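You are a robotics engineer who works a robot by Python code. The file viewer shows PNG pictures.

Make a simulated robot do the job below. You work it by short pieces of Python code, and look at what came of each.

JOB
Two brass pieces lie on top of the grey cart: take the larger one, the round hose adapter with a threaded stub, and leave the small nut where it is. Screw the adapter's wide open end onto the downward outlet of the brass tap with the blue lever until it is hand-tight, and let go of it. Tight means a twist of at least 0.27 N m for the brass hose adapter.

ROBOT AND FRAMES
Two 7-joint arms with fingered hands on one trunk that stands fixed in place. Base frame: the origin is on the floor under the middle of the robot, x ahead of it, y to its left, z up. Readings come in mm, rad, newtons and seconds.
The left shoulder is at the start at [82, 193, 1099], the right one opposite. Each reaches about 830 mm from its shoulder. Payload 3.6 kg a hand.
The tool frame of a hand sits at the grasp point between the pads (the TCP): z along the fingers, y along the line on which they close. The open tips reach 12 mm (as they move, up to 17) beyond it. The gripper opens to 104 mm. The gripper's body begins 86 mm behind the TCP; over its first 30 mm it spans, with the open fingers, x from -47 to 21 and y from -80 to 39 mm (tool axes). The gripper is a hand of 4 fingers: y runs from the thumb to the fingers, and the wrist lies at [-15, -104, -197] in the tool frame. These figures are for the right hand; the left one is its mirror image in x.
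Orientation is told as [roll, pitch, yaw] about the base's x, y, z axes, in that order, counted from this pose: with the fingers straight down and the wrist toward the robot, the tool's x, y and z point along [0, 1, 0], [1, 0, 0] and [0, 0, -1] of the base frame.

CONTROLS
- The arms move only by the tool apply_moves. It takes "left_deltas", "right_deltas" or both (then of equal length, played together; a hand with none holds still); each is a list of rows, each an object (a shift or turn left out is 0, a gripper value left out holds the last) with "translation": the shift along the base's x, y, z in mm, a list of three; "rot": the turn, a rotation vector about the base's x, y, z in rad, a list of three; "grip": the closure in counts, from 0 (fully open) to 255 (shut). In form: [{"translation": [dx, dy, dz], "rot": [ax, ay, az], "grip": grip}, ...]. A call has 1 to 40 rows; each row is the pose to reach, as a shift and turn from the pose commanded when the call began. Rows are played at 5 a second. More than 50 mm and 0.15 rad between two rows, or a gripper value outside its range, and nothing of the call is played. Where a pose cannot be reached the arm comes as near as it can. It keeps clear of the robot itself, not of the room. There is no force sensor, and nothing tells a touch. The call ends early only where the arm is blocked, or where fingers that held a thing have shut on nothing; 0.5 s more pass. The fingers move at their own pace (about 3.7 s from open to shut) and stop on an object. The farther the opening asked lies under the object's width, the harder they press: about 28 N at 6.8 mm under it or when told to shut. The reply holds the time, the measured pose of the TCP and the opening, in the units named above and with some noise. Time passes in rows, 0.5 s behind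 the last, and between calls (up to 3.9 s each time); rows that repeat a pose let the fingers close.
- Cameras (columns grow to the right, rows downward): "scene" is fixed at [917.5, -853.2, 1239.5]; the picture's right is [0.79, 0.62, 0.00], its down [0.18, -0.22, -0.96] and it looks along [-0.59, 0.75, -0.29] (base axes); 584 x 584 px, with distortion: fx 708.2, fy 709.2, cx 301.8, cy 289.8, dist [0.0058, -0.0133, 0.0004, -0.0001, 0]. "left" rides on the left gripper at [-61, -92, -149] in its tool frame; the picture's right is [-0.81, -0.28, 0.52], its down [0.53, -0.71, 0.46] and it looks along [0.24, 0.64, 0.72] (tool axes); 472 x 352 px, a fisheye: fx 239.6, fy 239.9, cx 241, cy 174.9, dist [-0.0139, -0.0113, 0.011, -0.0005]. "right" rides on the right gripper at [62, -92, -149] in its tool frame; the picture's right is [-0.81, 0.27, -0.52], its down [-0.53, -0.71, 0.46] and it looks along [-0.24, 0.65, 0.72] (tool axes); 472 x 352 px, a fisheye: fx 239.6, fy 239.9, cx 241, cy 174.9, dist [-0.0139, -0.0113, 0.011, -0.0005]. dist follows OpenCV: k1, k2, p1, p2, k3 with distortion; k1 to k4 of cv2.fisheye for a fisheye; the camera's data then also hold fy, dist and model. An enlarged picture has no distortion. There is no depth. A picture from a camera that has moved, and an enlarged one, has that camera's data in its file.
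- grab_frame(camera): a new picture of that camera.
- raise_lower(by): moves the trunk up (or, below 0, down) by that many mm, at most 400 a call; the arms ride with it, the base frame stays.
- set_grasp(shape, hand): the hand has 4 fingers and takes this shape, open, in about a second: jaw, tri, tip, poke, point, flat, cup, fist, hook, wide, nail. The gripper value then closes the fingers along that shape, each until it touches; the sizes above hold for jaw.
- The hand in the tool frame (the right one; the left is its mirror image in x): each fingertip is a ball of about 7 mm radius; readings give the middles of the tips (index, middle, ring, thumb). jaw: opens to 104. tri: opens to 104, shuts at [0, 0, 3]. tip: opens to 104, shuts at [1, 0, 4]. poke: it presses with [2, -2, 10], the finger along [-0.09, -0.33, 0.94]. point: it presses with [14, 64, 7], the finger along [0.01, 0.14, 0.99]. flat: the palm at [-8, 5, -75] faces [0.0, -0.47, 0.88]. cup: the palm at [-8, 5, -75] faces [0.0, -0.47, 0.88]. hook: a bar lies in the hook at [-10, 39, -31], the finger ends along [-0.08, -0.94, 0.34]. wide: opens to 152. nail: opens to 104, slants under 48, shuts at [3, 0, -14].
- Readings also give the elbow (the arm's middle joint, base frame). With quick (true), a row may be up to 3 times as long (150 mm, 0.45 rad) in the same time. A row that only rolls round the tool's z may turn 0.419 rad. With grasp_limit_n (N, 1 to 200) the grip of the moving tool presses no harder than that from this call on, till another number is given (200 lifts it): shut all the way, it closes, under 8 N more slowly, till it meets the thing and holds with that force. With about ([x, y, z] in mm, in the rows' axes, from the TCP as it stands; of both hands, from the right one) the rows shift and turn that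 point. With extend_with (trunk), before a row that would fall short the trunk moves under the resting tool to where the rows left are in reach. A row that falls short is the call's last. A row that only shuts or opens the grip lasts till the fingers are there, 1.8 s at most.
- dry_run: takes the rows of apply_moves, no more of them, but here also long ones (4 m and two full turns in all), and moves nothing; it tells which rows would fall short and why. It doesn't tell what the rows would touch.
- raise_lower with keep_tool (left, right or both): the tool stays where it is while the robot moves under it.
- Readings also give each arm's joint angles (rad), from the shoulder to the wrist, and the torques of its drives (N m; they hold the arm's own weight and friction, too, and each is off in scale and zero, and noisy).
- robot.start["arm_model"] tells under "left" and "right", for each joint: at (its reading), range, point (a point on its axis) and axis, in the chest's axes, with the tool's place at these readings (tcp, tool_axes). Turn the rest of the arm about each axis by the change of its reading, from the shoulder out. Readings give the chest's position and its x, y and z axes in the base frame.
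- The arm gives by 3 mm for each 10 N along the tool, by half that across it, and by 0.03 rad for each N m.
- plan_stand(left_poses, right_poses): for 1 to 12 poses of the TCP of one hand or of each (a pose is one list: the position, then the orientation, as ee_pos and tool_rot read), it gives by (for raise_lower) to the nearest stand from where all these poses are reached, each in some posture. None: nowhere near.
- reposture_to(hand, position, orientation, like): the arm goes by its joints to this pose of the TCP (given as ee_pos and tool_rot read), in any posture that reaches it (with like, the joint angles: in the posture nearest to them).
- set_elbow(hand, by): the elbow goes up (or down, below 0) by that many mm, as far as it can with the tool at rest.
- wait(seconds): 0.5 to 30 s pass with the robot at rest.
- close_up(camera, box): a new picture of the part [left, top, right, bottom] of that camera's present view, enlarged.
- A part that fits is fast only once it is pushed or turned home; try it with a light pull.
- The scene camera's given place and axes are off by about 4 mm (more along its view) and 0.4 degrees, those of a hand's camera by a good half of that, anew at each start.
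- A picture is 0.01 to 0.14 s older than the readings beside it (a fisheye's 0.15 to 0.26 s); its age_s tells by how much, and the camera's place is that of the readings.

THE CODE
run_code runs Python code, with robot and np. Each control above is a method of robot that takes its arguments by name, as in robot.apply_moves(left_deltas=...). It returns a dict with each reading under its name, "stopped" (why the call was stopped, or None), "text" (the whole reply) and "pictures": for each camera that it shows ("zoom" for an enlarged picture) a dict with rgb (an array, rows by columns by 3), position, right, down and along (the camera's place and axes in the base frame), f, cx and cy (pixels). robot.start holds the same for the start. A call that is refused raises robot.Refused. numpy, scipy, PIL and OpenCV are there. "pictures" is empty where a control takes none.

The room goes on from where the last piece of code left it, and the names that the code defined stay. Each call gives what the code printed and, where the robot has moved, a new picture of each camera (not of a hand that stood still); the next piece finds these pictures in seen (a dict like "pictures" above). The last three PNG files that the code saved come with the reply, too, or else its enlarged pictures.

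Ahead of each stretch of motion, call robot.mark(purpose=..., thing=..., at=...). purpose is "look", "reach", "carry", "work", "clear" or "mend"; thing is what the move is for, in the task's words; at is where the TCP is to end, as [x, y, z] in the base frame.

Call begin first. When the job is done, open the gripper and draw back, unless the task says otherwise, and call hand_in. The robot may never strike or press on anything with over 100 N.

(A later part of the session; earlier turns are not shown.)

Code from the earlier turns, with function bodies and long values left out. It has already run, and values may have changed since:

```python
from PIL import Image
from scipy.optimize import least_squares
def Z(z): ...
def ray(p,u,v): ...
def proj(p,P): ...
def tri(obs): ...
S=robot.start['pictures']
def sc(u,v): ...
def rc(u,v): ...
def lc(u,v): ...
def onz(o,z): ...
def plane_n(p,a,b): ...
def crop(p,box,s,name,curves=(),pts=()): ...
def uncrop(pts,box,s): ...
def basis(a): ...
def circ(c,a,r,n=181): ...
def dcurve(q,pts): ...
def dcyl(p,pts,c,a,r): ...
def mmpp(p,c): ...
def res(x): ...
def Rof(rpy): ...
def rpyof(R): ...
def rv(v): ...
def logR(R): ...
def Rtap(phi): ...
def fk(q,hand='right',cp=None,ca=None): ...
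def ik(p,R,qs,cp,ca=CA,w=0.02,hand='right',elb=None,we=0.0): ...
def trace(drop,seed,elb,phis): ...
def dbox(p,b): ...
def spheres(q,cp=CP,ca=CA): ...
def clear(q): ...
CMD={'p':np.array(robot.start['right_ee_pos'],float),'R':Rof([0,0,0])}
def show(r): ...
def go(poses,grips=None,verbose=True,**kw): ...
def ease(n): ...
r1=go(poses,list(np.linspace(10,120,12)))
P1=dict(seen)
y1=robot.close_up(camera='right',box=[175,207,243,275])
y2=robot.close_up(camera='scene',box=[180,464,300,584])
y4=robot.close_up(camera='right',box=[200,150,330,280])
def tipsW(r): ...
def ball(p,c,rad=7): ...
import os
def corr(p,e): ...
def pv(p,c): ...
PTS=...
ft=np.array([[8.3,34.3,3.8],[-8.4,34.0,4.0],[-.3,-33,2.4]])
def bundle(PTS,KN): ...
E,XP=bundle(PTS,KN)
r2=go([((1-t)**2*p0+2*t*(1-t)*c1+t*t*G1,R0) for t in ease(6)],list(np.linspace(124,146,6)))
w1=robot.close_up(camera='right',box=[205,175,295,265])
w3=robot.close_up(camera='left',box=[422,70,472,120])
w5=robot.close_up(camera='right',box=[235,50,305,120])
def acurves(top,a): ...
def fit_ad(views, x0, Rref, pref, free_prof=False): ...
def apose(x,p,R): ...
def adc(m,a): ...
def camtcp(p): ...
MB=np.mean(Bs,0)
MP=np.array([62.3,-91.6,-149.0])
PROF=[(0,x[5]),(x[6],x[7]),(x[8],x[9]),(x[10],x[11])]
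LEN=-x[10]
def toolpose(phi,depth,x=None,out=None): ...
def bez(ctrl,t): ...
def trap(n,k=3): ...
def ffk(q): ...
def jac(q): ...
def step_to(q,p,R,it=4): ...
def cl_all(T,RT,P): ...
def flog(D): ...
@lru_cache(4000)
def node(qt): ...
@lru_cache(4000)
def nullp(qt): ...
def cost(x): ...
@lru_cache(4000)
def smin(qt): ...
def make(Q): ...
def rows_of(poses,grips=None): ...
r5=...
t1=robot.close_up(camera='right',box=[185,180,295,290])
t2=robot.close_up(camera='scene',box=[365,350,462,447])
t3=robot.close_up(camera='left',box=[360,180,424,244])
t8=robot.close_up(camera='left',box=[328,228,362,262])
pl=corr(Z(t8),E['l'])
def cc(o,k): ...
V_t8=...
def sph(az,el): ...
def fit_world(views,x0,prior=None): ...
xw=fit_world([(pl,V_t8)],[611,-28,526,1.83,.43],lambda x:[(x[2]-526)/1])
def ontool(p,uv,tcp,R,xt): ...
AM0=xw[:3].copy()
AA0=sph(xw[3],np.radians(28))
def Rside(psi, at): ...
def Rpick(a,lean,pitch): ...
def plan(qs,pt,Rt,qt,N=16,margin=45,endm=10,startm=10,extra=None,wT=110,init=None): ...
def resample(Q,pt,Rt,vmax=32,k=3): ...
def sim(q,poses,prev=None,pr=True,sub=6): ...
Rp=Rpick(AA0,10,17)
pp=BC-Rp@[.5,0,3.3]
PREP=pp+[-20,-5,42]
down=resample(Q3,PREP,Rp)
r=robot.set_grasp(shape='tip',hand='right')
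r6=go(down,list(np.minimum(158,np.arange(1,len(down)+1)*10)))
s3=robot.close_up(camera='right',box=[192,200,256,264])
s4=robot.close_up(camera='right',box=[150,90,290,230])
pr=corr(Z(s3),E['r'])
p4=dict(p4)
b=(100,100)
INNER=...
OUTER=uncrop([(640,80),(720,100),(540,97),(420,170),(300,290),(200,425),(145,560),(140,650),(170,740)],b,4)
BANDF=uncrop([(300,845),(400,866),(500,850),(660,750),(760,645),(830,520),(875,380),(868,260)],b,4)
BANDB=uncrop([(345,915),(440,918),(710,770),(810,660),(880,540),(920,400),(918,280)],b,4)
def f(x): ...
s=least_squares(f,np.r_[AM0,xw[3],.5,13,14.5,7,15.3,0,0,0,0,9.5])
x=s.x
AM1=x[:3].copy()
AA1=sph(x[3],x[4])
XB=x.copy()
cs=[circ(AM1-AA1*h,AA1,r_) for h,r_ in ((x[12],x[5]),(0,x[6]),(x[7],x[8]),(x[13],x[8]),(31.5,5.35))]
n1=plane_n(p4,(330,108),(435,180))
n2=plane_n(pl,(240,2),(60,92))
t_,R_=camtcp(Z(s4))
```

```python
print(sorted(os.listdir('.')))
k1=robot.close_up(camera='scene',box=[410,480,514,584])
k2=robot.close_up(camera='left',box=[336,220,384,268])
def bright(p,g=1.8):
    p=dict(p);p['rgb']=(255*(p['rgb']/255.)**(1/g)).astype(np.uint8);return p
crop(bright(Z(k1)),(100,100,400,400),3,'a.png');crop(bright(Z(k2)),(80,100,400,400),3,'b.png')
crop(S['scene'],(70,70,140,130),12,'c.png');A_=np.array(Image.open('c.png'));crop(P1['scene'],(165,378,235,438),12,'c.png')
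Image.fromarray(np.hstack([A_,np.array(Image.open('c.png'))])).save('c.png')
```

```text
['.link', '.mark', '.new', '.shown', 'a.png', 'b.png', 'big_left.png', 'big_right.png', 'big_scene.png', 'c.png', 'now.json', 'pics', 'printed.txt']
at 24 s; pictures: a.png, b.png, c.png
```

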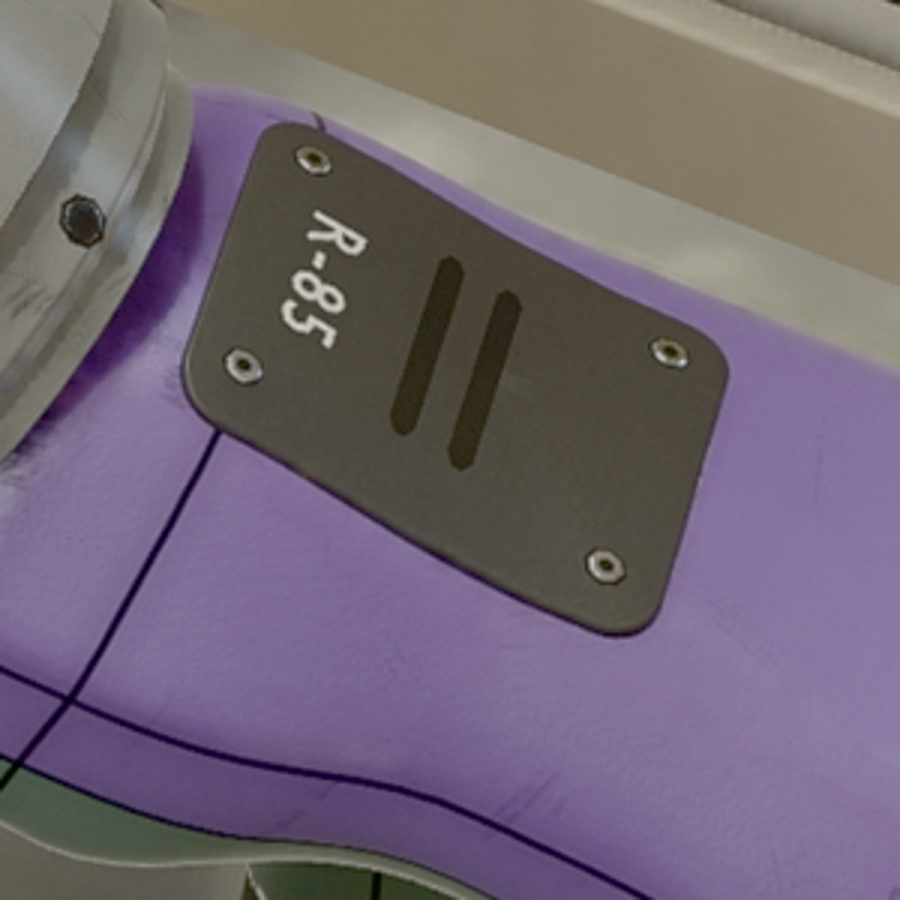

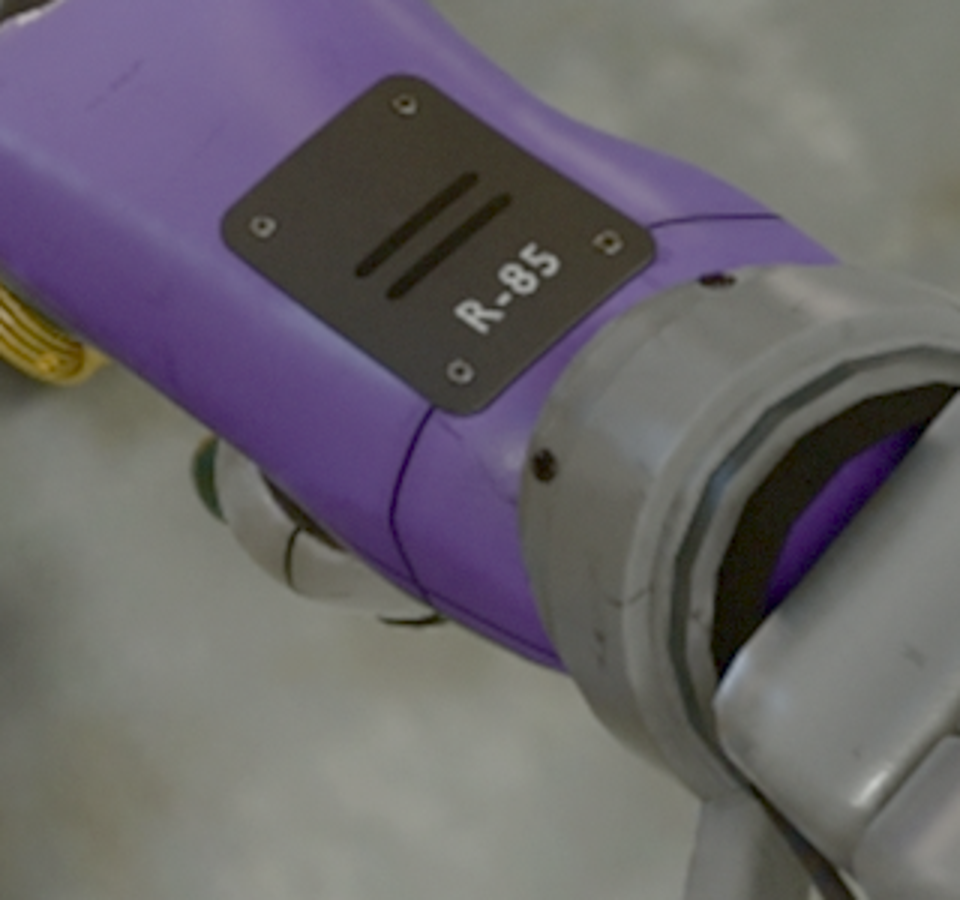

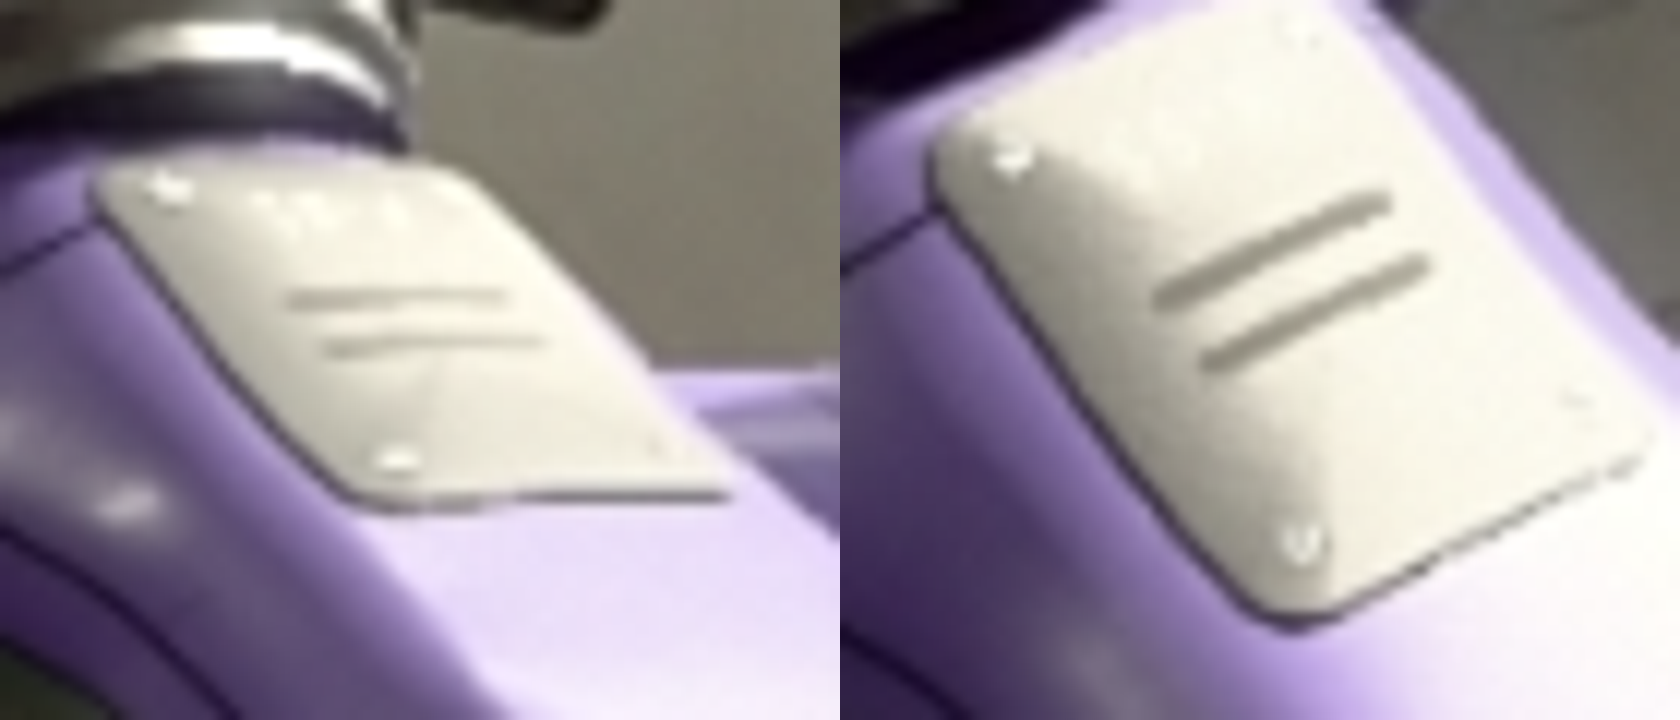

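```python
def U(pt,b,s): return tuple(uncrop([pt],b,s)[0])
def avgpose(r,p):
    t,R=camtcp(p);R2=Rof(r['right_tool_rot']);return (t+np.array(r['right_ee_pos']))/2,rv(logR(R2@R.T)/2)@R
POSES={0:avgpose(robot.start,S['right']),1:avgpose(r1,Z(y1)),6:avgpose(r6,Z(s3)),2:avgpose(r2,Z(w1)),5:avgpose(r5,Z(t1))}
raw={'A':[(243,366),(608,241),(172,185),(175,158)],'B':[(606,566),(405,103),(398,455),(465,542)],'s1a':[(403,423),(503,201),(295,302),(325,303)],
 's1b':[(451,268),(394,293),(503,296),(540,200)],'s2a':[(462,457),(472,178),(333,350),(373,366)],'s2b':[(509,302),(362,271),(538,341),(580,263)]}
TP={k:[('s',Z(k1),U(v[0],(100,100),3),6,.2),('l',Z(k2),U(v[1],(80,100),3),6,.25),('s',S['scene'],U(v[2],(70,70),12),0,.5),('s',P1['scene'],U(v[3],(165,378),12),1,.5)] for k,v in raw.items()}
PTS['mouth']=[('r',Z(s3),pv(pr,AM1),1),('l',Z(t8),pv(pl,AM1+XB[9:12]),.6)]
PTS['stub']=PTS['stub'][:3]+[('r',Z(w1),(252.5,184.3),1.3),('l',Z(w3),(454.2,344.6),1)]
PTS['rivet']=PTS['rivet'][:3]+[('r',Z(w5),(719-472,313),1)]
KN2=[('r',Z(y4),(148.7,114.7),1,ft[0],1),('r',Z(y4),(196.3,152.3),1,ft[1],1),('s',Z(y2),(364,519.5),1,ft[1],1.2),('s',Z(y2),(122,334),1,ft[2],1.5),
     ('s',Z(t2),U((470,555),(150,100),3),5,np.array([0,-6.5,2.5]),1.5),('l',Z(t3),(180,228),5,np.array([0,-6.5,2.5]),1.5),('r',Z(s4),(331,358),6,np.array([0,27.2,4]),1)]
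def bundle2(PTS,TP,KN,POSES):
    names=list(PTS);X0=[tri([(p,*uv) for _,p,uv,_ in PTS[n]])[0] for n in names];ix={'s':0,'r':6,'l':12}
    tn=list(TP);T0=[]
    for n in tn:
        o=TP[n];t,R=POSES[o[0][3]];T0.append(R.T@(tri([(p,*uv) for _,p,uv,k,_ in o if k==o[0][3]])[0]-t))
    pk=list(POSES);sg=np.r_[4,4,8,[.006]*3,[2]*3,[.0035]*3,[2]*3,[.0035]*3];a=18+3*len(names);b=a+3*len(tn);sp=np.tile([.6]*3+[.002]*3,len(pk))
    def f(x):
        r=list(x[:18]/sg)+list(x[b:]/sp)
        def ry(c,p,uv): return ray(corr(p,x[ix[c]:ix[c]+6]),*uv)
        def W(k,X): t,R=POSES[k];e=x[b+6*pk.index(k):][:6];return t+e[:3]+rv(e[3:])@R@X
        for i,n in enumerate(names):
            X=x[18+3*i:21+3*i]
            for c,p,uv,w in PTS[n]:
                o,d=ry(c,p,uv);r+=list(np.cross(X-o,d)/(w*np.hypot(.6 if c=='r' else .25,(.0015 if c=='r' else .0007)*np.linalg.norm(X-o))))
        for i,n in enumerate(tn):
            for c,p,uv,k,w in TP[n]:
                o,d=ry(c,p,uv);r+=list(np.cross(W(k,x[a+3*i:a+3*i+3])-o,d)/w)
        for c,p,uv,k,X,w in KN:
            o,d=ry(c,p,uv);r+=list(np.cross(W(k,X)-o,d)/w)
        return np.array(r)
    s=least_squares(f,np.r_[np.zeros(18),np.ravel(X0),np.ravel(T0),np.zeros(6*len(pk))],x_scale=np.r_[sg,np.ones(b-18),sp])
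    sd=np.sqrt(np.diag(np.linalg.inv(s.jac.T@s.jac)))
    print('cost',2*s.cost,len(s.fun));print(s.x[:18].reshape(3,6)*[1,1,1,1000,1000,1000])
    for i,n in enumerate(names): print(n,s.x[18+3*i:21+3*i],sd[18+3*i:21+3*i])
    print(s.x[b:].reshape(-1,6)*[1,1,1,1000,1000,1000])
    return {k:s.x[v:v+6] for k,v in ix.items()},{n:s.x[18+3*i:21+3*i] for i,n in enumerate(names)}
E_old=E;E2,XP2=bundle2(PTS,TP,KN2,POSES)
```

```text
cost 34.720991112742226 231
[[-1.17  -2.213  9.752  2.01  -5.694  1.06 ]
 [-0.675 -0.31  -3.109  0.805 -3.514  3.108]
 [ 1.893 -0.086 -0.981 -0.962  0.907  0.784]]
stub [ 559.678 -499.273  854.684] [0.792 0.743 0.893]
out [ 538.795 -149.424  887.589] [0.811 0.78  1.026]
nut [ 598.534 -149.276  988.337] [0.963 0.931 1.11 ]
drain [ 479.61  -150.369  510.736] [1.131 0.95  2.842]
rivet [ 783.327 -493.554  822.205] [1.707 1.045 1.463]
corner [ 835.017 -439.368  837.916] [2.755 1.666 2.471]
blob [ 525.631 -502.999  822.738] [2.592 2.215 6.6  ]
pipe [ 624.842 -114.052  754.339] [1.475 1.154 2.504]
post [ 790.005 -194.644  996.99 ] [7.706 4.96  3.082]
mouth [612.125 -27.353 525.169] [1.586 0.806 2.329]
[[ 0.243  0.345  0.169 -0.477  0.37  -0.013]
 [ 0.193 -0.127 -0.363  0.409 -0.406  0.006]
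 [ 0.019 -0.074 -0.123  0.129 -0.059 -0.007]
 [ 0.    -0.     0.    -0.     0.     0.   ]
 [-0.12  -0.149  0.125  0.014 -0.004  0.009]]
at 24 s; pictures: none, as the robot has not moved
```

```python
E=E2;AM1=np.array([613.0,-27.4,524.3]);BC=AM1-6.3*AA1
Rp2=Rpick(AA1,10,16);PC=np.array([0.2,0,3.4]);pp=BC-Rp2@PC;print(pp,Rp2.T@AA1,np.degrees(logR(Rp2@Rp.T)))
ctrl=np.array([CMD['p'],pp-36*Rp2[:,2]-2*Rp2[:,1],pp-20*Rp2[:,2],pp]);w=logR(Rp2@Rp.T)
poses=[(bez(ctrl,t),rv(w*t)@Rp) for t in ease(8)]
sim(r6['right_joint angles'],poses)
d=robot.dry_run(right_deltas=rows_of(poses));print(d['text'])
if 'every row' in d['text']:
    robot.mark(purpose='mend',thing='brass hose adapter',at=[float(v) for v in pp])
    r7=go(poses)
    m1=robot.close_up(camera='right',box=[200,175,290,265]);t_,R_=camtcp(Z(m1));print(t_,logR(R_@Rp2.T))
    def adc2(m,a): return [circ(m-a*h,a,r_) for h,r_ in ((-.45,12.85),(0,14.53),(4.74,15),(7.2,15),(31.5,5.35))]
    p=bright(corr(Z(m1),E['r']),1.4);crop(p,(40,30,400,472),3,'a.png',adc2(AM1,AA1)+[ball(p,c) for c in tipsW(r7)[[0,3]]]+[tipsW(r7)[[0,3]]],[BC])
```

```text
[614.226 -33.519 524.453] [ 0.939 -0.    -0.343] [-0.212  1.    -0.587]
[595. -39. 567.] 2 0.001 [ 0.87  0.11 -0.46  1.15  0.25 -0.45  0.18] 0.0 [ 198. -214.  809.] 2 rim4 15.0
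[598. -40. 563.] 5 0.002 [ 0.88  0.11 -0.47  1.11  0.27 -0.44  0.18] 0.0 [ 203. -213.  811.] 2 rim4 11.0
[603. -40. 557.] 7 0.003 [ 0.91  0.1  -0.48  1.06  0.28 -0.41  0.17] 0.0 [ 210. -210.  814.] 2 rim4 7.0
[607. -39. 550.] 9 0.004 [ 0.94  0.09 -0.49  0.99  0.3  -0.38  0.16] 0.0 [ 218. -207.  817.] 2 rim4 3.0
[610. -37. 541.] 9 0.004 [ 0.97  0.07 -0.5   0.91  0.31 -0.33  0.15] 0.0 [ 226. -202.  821.] 9 rim4 -1.0
[612. -36. 533.] 9 0.003 [ 0.99  0.06 -0.52  0.84  0.33 -0.29  0.14] 0.0 [ 233. -197.  825.] 9 rim4 -4.0
[614. -34. 527.] 7 0.002 [ 1.02  0.05 -0.53  0.78  0.35 -0.26  0.13] 0.0 [ 239. -193.  828.] 9 rim4 -5.0
[614. -34. 524.] 3 0.001 [ 1.03  0.04 -0.54  0.75  0.36 -0.24  0.13] 0.0 [ 242. -192.  830.] 9 rim4 -6.0
every row is in reach
right fingertips at the last pose, as now bent (base frame): [[641.0, -27.0, 528.0], [604.0, -53.0, 567.0], [603.0, -71.0, 572.0], [589.0, -38.0, 515.0]]
t 26.3 stopped None
  right_ee_pos [614.1, -33.5, 526.3]
  right_tool_rot [0.179, -0.245, 0.202]
  right_opening 39.9
  right_fingertips [[-0.4, 27.2, 4.2], [-9.3, -4.2, -46.7], [-25.1, -7.1, -54.5], [0.5, -27.3, 3.4]]
  right_joint angles [1.021, 0.045, -0.536, 0.768, 0.363, -0.25, 0.129]
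  right_joint torques [9.17, -2.27, 0.88, 5.18, -0.01, 0.39, -0.05]
  right_elbow [241.1, -188.8, 827.9]
  chest position [64.9, -0.7, 1109.5]
[612.244 -32.284 525.764] [ 0.004  0.    -0.002]
at 26 s; pictures: scene, right, a.png
```

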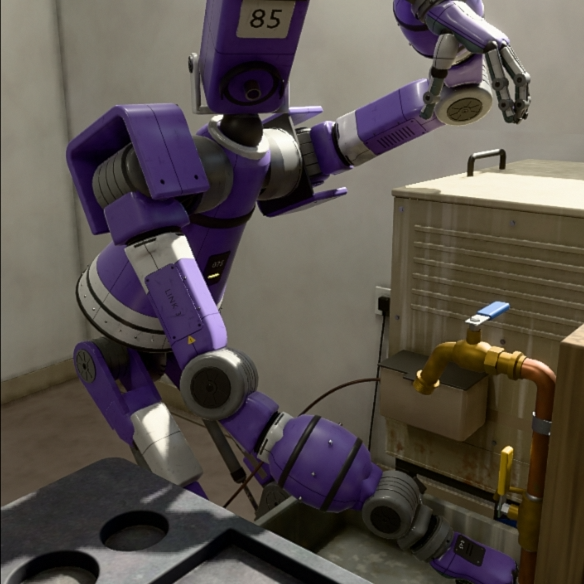

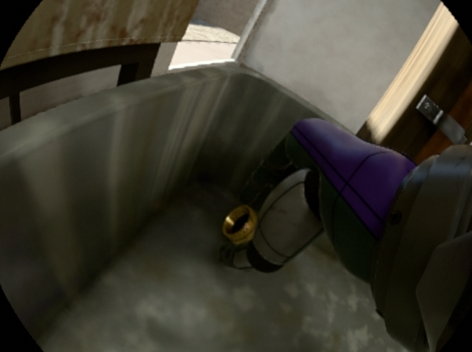

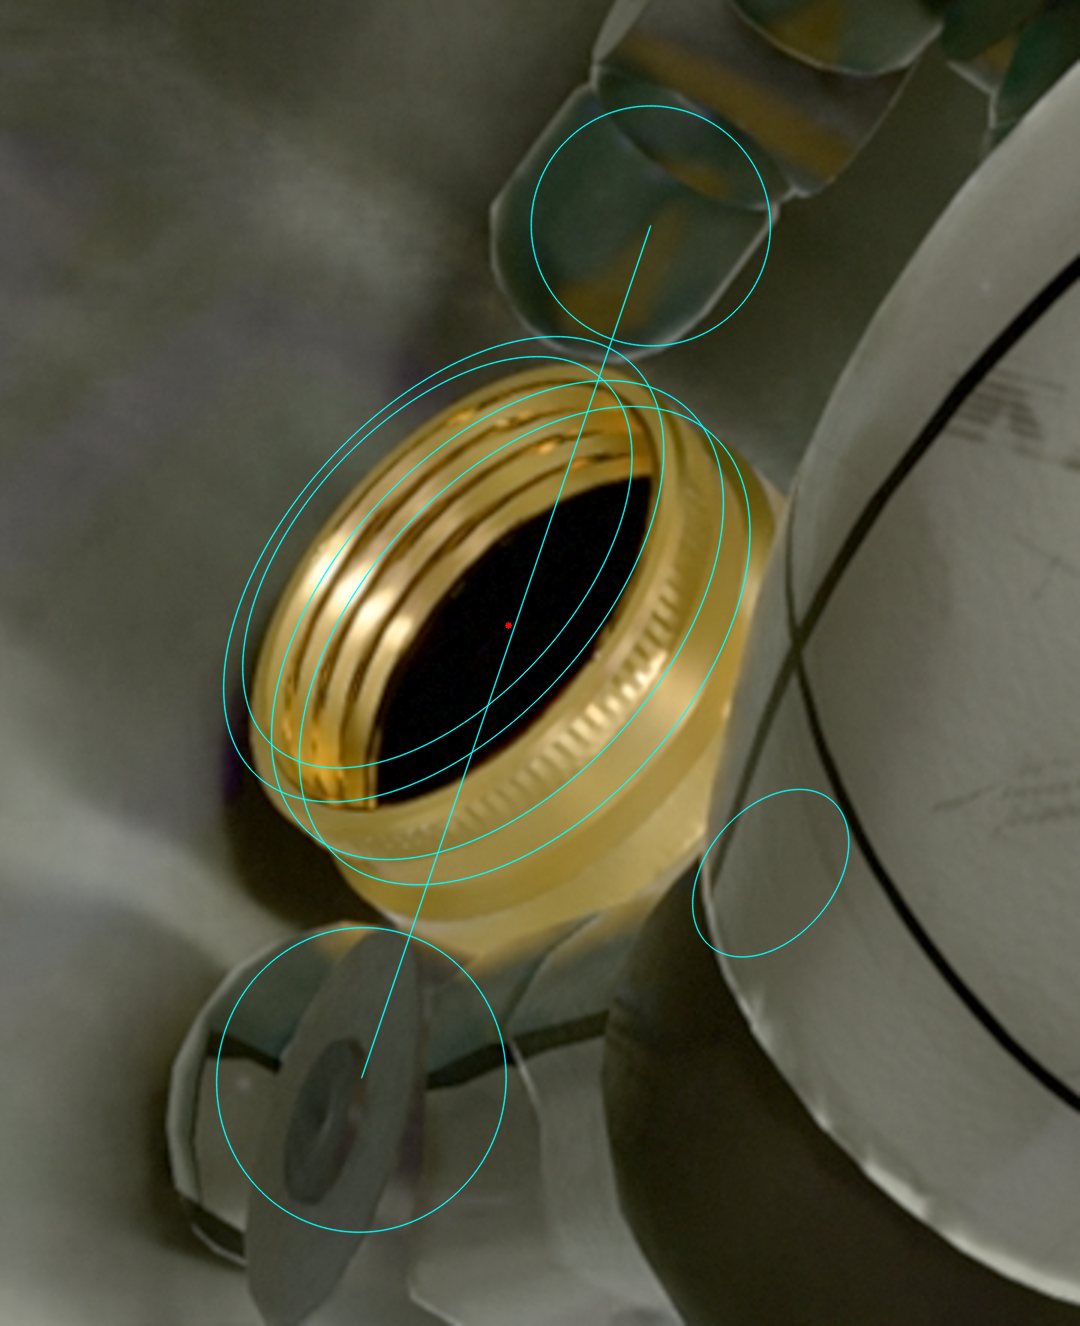

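```python
def toolcam(p):
    q=dict(p);q['position']=MP.copy();q['right'],q['down'],q['along']=MB.T;return corr(q,E['r'])
RING={'in':(-.45,12.85),'out':(0,14.53),'bf':(4.74,14.97),'bb':(7.2,14.97)}
def fit_tool(p,V,m0,a0,scale=1.,pr_=True):
    p=toolcam(p);e1,e2,a0=basis(a0)
    def g(x): a=a0+x[3]*e1+x[4]*e2;return x[:3],a/np.linalg.norm(a)
    def f(x):
        m,a=g(x);return np.concatenate([dcurve(proj(p,circ(m-a*RING[k][0]*scale,a,RING[k][1]*scale)),v) for k,v in V.items()])
    s=least_squares(f,np.r_[m0,0,0]);m,a=g(s.x)
    if pr_: print('scale',scale,'mouth',m,'axis',a,'rms px',np.std(s.fun).round(2),'body',m-6.3*a)
    return m,a
b=(40,30)
Vm1={'in':uncrop([(500,402),(560,382),(620,392),(650,440),(650,500),(620,590),(560,675),(480,750),(400,797),(340,808),(290,790)],b,3),
 'out':uncrop([(580,362),(520,372),(440,412),(350,497),(285,595),(253,690),(255,760)],b,3),
 'bf':uncrop([(360,872),(420,888),(500,870),(600,805),(680,725)],b,3),'bb':uncrop([(400,915),(460,918),(540,890),(620,840),(700,760)],b,3)}
t7_,R7_=avgpose(r7,Z(m1))
for sc_ in (.97,.985,1.):
    m,a=fit_tool(Z(m1),Vm1,Rp2.T@(AM1-pp),Rp2.T@AA1,sc_);print('   world',t7_+R7_@m,R7_@a)
    m,a=fit_tool(Z(s3),{'in':INNER,'out':OUTER,'bf':BANDF,'bb':BANDB},Rp.T@(AM1-PREP),Rp.T@AA1,sc_,False);print('   before',POSES[6][0]+POSES[6][1]@m,POSES[6][1]@a)
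k3=robot.close_up(camera='scene',box=[420,490,514,584]);k4=robot.close_up(camera='left',box=[330,220,378,268])
crop(bright(Z(k3)),(150,260,470,580),3,'a.png');crop(bright(Z(k4)),(60,60,400,400),3,'b.png')
p=bright(toolcam(Z(m1)),1.4);m,a=fit_tool(Z(m1),Vm1,Rp2.T@(AM1-pp),Rp2.T@AA1,1,False)
crop(p,(40,30,400,472),2,'c.png',adc2(m,a)+[ball(p,c) for c in np.array(r7['right_fingertips'])[[0,3]]])
```

```text
scale 0.97 mouth [ 5.362 -4.002 -4.777] axis [ 0.956  0.009 -0.294] rms px 1.49 body [-0.66  -4.059 -2.926]
   world [607.141 -29.606 530.551] [-0.278  0.85   0.448]
   before [609.529 -27.934 527.872] [-0.296  0.826  0.48 ]
scale 0.985 mouth [ 4.459 -2.617 -2.516] axis [ 0.956  0.009 -0.294] rms px 1.49 body [-1.563 -2.674 -0.665]
   world [609.121 -29.698 528.57 ] [-0.278  0.85   0.448]
   before [611.878 -27.902 525.253] [-0.296  0.826  0.48 ]
scale 1.0 mouth [ 3.556 -1.232 -0.254] axis [ 0.956  0.009 -0.294] rms px 1.49 body [-2.466 -1.289  1.597]
   world [611.101 -29.79  526.59 ] [-0.278  0.85   0.448]
   before [614.226 -27.869 522.635] [-0.296  0.826  0.48 ]
at 26 s; pictures: a.png, b.png, c.png
```

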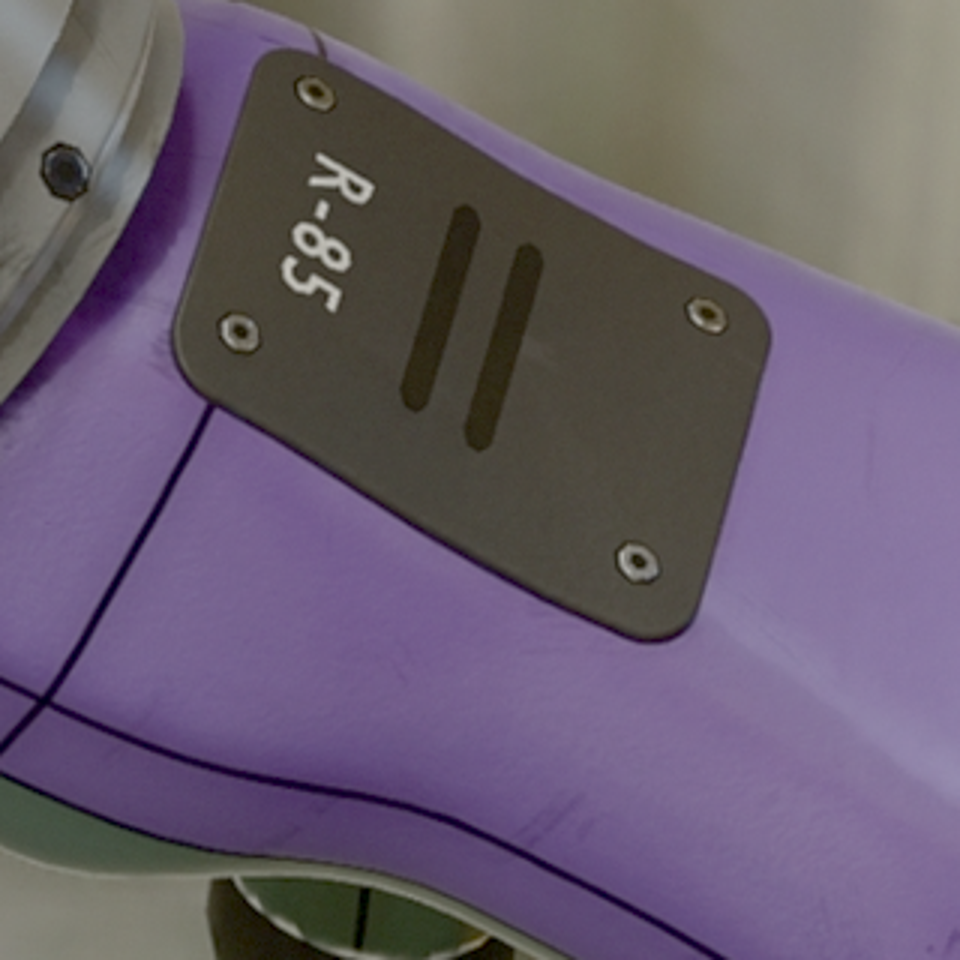

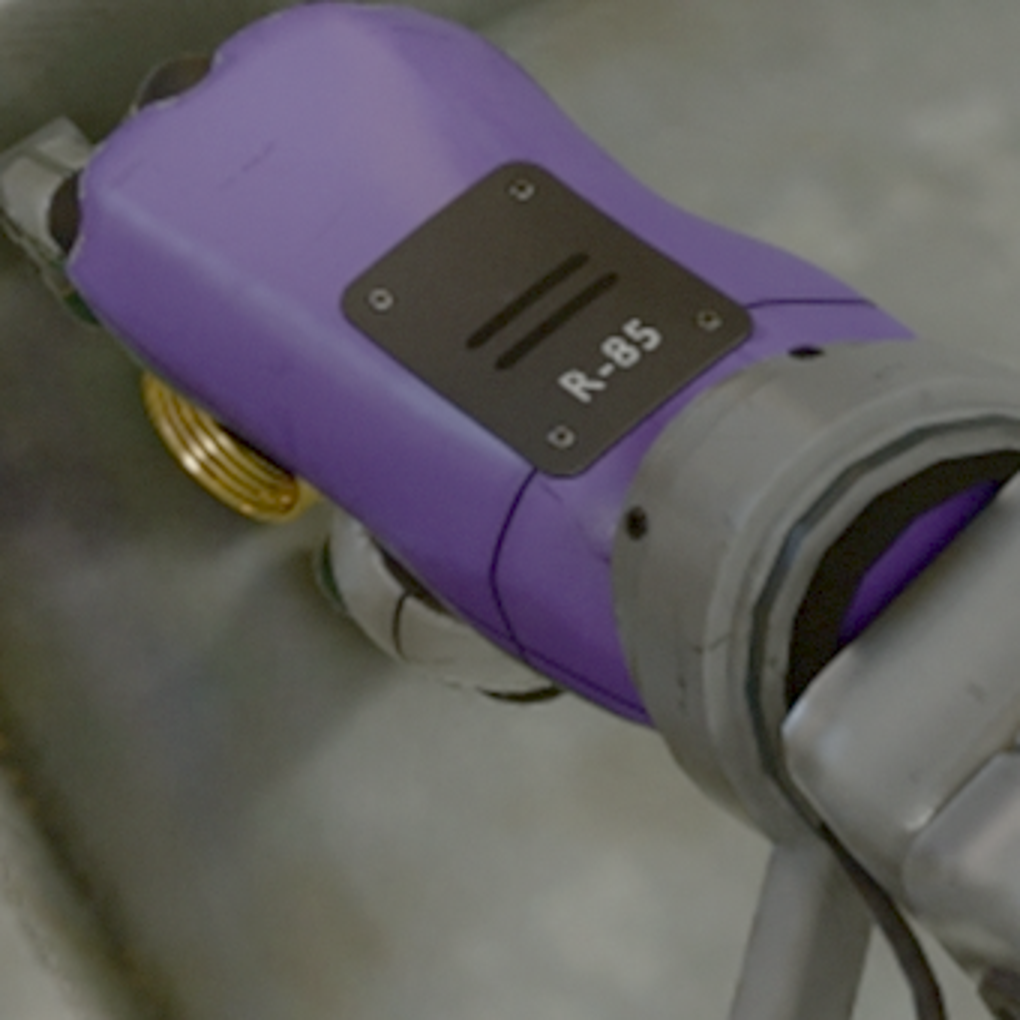

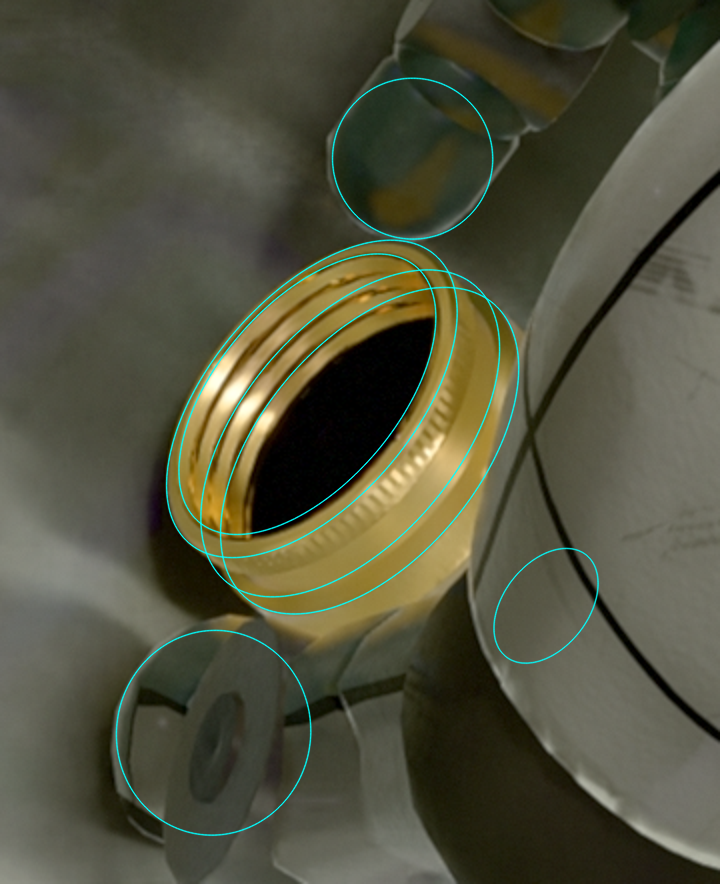

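```python
raw7={'A':[(239,331),(708,319)],'B':[(637,562),(521,189)],'s1a':[(415,399),(611,279)],'s1b':[(466,217),(503,363)],'s2a':[(479,437),(581,259)],'s2b':[(529,255),(472,344)]}
D_=[]
for k,v in raw7.items():
    X7,e=tri([(corr(Z(k3),E['s']),*U(v[0],(150,260),3)),(corr(Z(k4),E['l']),*U(v[1],(60,60),3))])
    X6,e6=tri([(corr(Z(k1),E['s']),*TP[k][0][2]),(corr(Z(k2),E['l']),*TP[k][1][2])])
    Xt=POSES[6][1].T@(X6-POSES[6][0]);D_.append(X7-R7_@Xt)
T7=np.mean(D_,0);print('tcp by plate',T7,np.std(D_,0),'read',t7_,'cmd',pp,Z(k2)['position'],Z(k4)['position'],Z(t8)['position'])
plk=corr(Z(k4),E['l']);arc=uncrop([(143,385),(150,415),(180,465),(225,505),(270,522),(300,512)],(60,60),3)
for sc_ in (.985,1,1.015):
    m,a=fit_tool(Z(m1),Vm1,Rp2.T@(AM1-pp),Rp2.T@AA1,sc_,False)
    print(sc_,T7+R7_@m,dcurve(proj(plk,circ(T7+R7_@m,R7_@a,14.53*sc_)),arc)*mmpp(plk,AM1))
```

```text
tcp by plate [613.654 -33.013 526.092] [0.159 0.133 0.151] read [613.172 -32.892 526.032] cmd [614.226 -33.519 524.453] [ 404.1  -45.7 1348. ] [ 403.6  -45.8 1348.2] [ 404.1  -45.8 1348. ]
0.985 [609.602 -29.819 528.63 ] [ 1.393  0.177 -0.504 -1.31  -2.679 -1.536]
1 [611.582 -29.911 526.65 ] [ 0.16  -0.228 -0.312 -0.735 -1.657 -0.936]
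1.015 [613.562 -30.003 524.669] [-0.739 -0.47  -0.056 -0.101 -0.544 -0.028]
at 26 s; pictures: none, as the robot has not moved
```

```python
pp2=np.array([613.9,-35.8,526.2])
r8=go([(pp2,Rp2),(pp2,Rp2),(pp2,Rp2)],[None,255,255],grasp_limit_n=7)
m2=robot.close_up(camera='right',box=[200,175,290,265])
p=bright(toolcam(Z(m2)),1.4);crop(p,(40,30,400,472),3,'a.png')
crop(p,(40,30,400,472),2,'b.png',adc2(np.array([0,0,3.3])+6*a,a)+[ball(p,c) for c in np.array(r8['right_fingertips'])[[0,3]]])
```

```text
t 28.2 stopped None
  right_ee_pos [613.9, -35.1, 527.2]
  right_tool_rot [0.179, -0.245, 0.202]
  right_opening 23.3
  right_fingertips [[-0.1, 19.5, 4.3], [-9.1, -4.1, -54.9], [-25.5, -5.9, -63.7], [0.3, -18.5, 2.7]]
  right_joint angles [1.014, 0.052, -0.534, 0.784, 0.363, -0.255, 0.129]
  right_joint torques [9.68, -1.48, 1.58, 7.17, -0.05, 0.83, 0.03]
  right_elbow [240.0, -194.1, 826.8]
  chest position [65.2, -0.7, 1109.4]
at 28 s; pictures: scene, right, a.png, b.png
```

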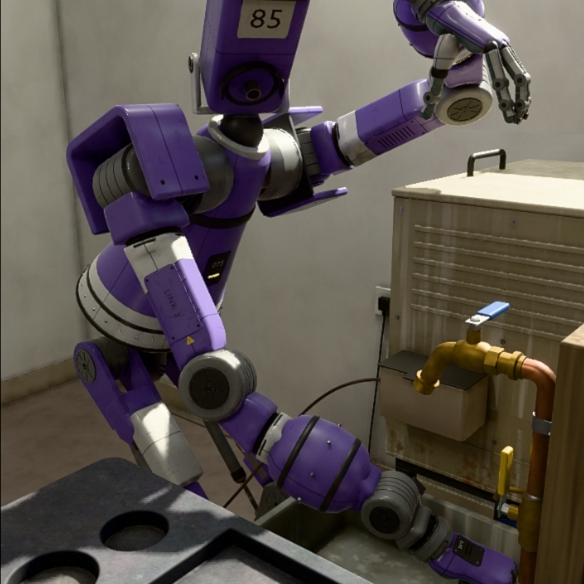

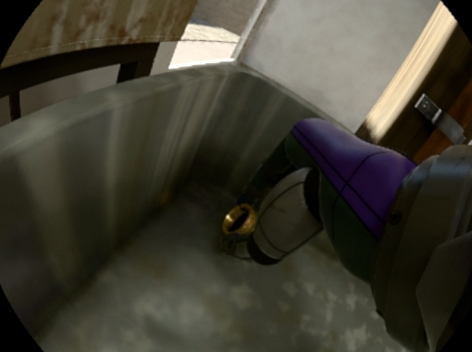

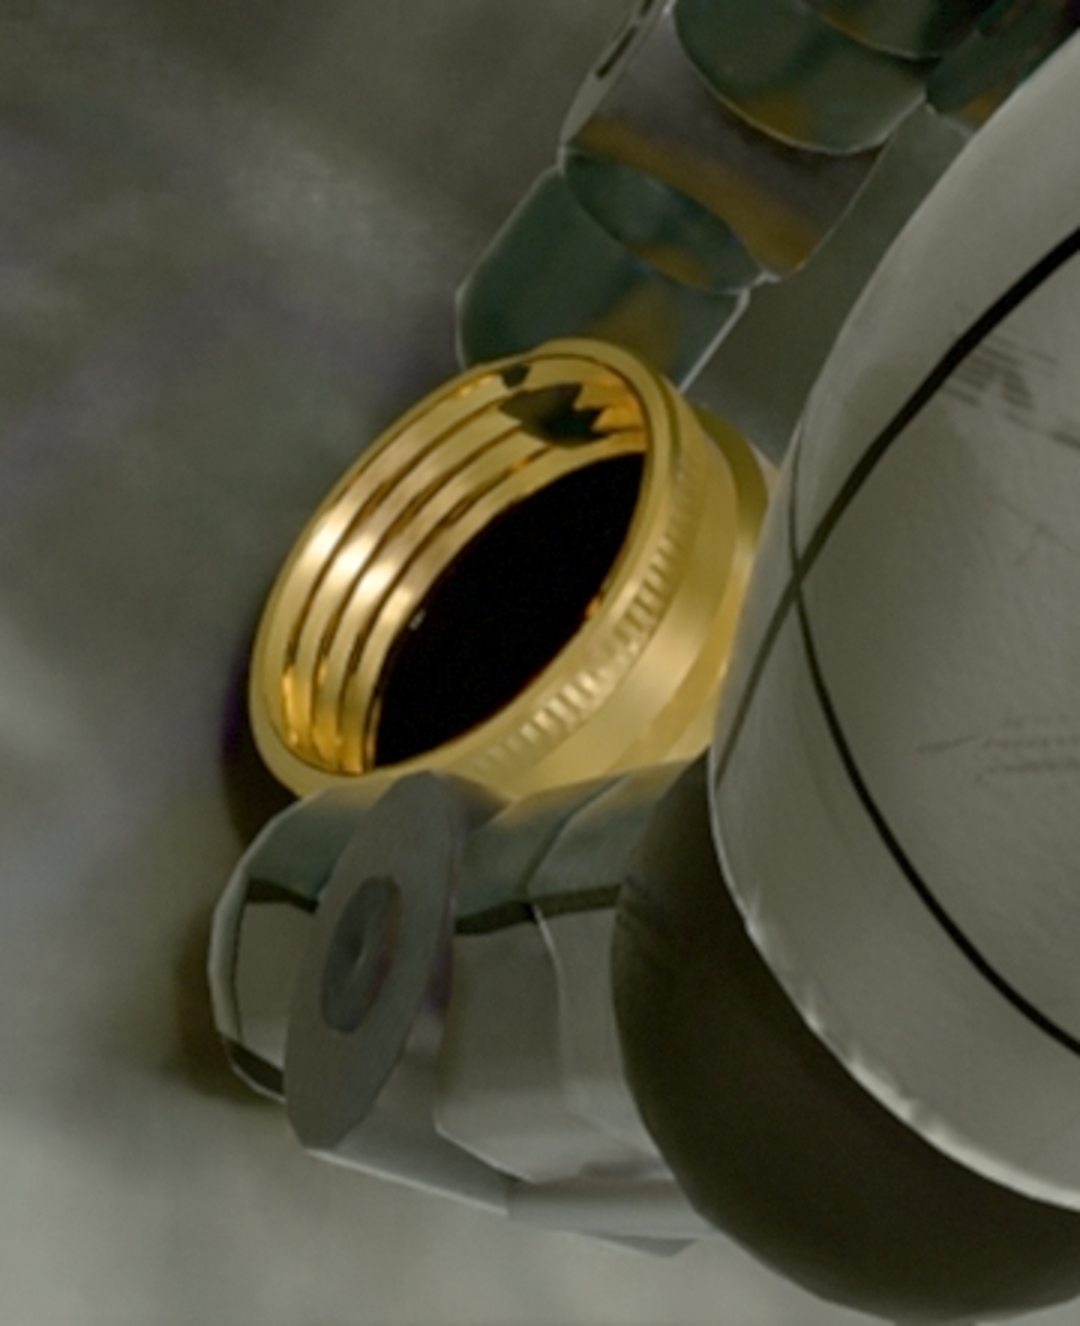

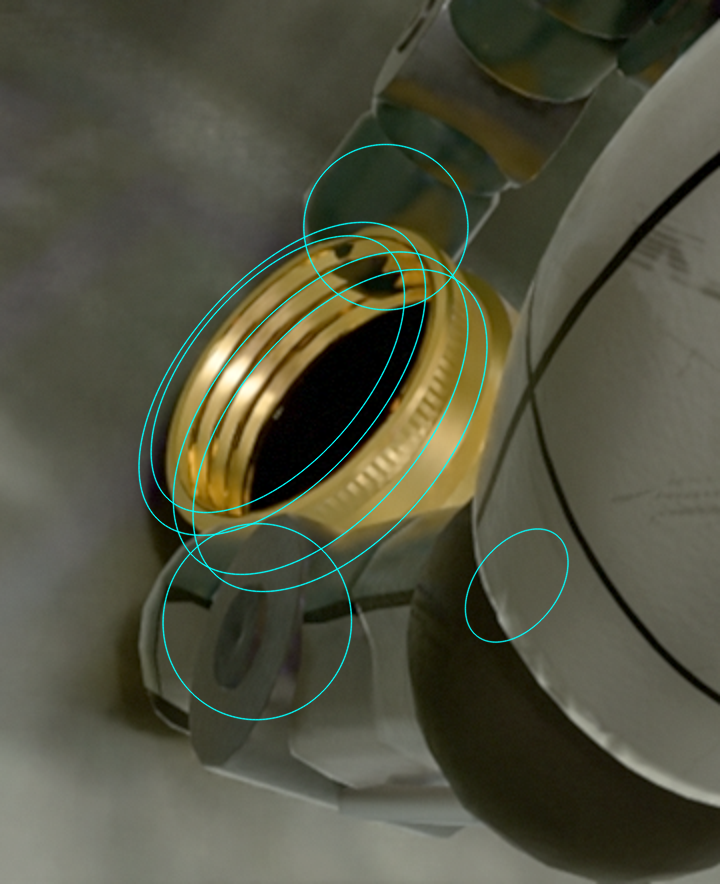

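```python
b=(40,30)
Vm2={'in':uncrop([(490,372),(560,353),(615,368),(645,420),(643,480),(615,565),(555,648),(475,720),(400,762),(340,773),(290,755)],b,3),
 'out':uncrop([(580,338),(530,347),(440,385),(350,470),(285,570),(251,660),(253,730)],b,3)}
mt,at=fit_tool(Z(m2),Vm2,m,a,1.008)
LP=pp2+[-50,-45,42]
ctrl=np.array([pp2,pp2+[-5,-3,22],pp2+[-25,-15,36],LP])
r9=go([(bez(ctrl,t),Rp2) for t in ease(6)])
m3=robot.close_up(camera='right',box=[200,175,290,265])
p=bright(toolcam(Z(m3)),1.4);crop(p,(40,30,400,472),3,'a.png',adc2(mt,at)[:2])
k5=robot.close_up(camera='scene',box=[400,487,497,584]);crop(bright(Z(k5)),(0,0,584,584),2,'b.png')
```

```text
scale 1.008 mouth [3.864 0.713 0.83 ] axis [ 0.958  0.012 -0.286] rms px 0.74 body [-2.173  0.636  2.629]
t 29.9 stopped None
  right_ee_pos [563.7, -80.9, 568.0]
  right_tool_rot [0.179, -0.245, 0.202]
  right_opening 24.1
  right_fingertips [[1.1, 20.6, 3.4], [-9.4, -3.4, -57.6], [-25.2, -4.4, -64.7], [0.3, -18.5, 2.7]]
  right_joint angles [0.756, 0.229, -0.443, 1.333, 0.316, -0.506, 0.183]
  right_joint torques [8.51, 0.91, 1.92, 7.68, 0.17, 1.13, 0.02]
  right_elbow [165.2, -252.0, 802.3]
  chest position [65.3, -0.7, 1109.4]
at 30 s; pictures: scene, right, a.png, b.png
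```

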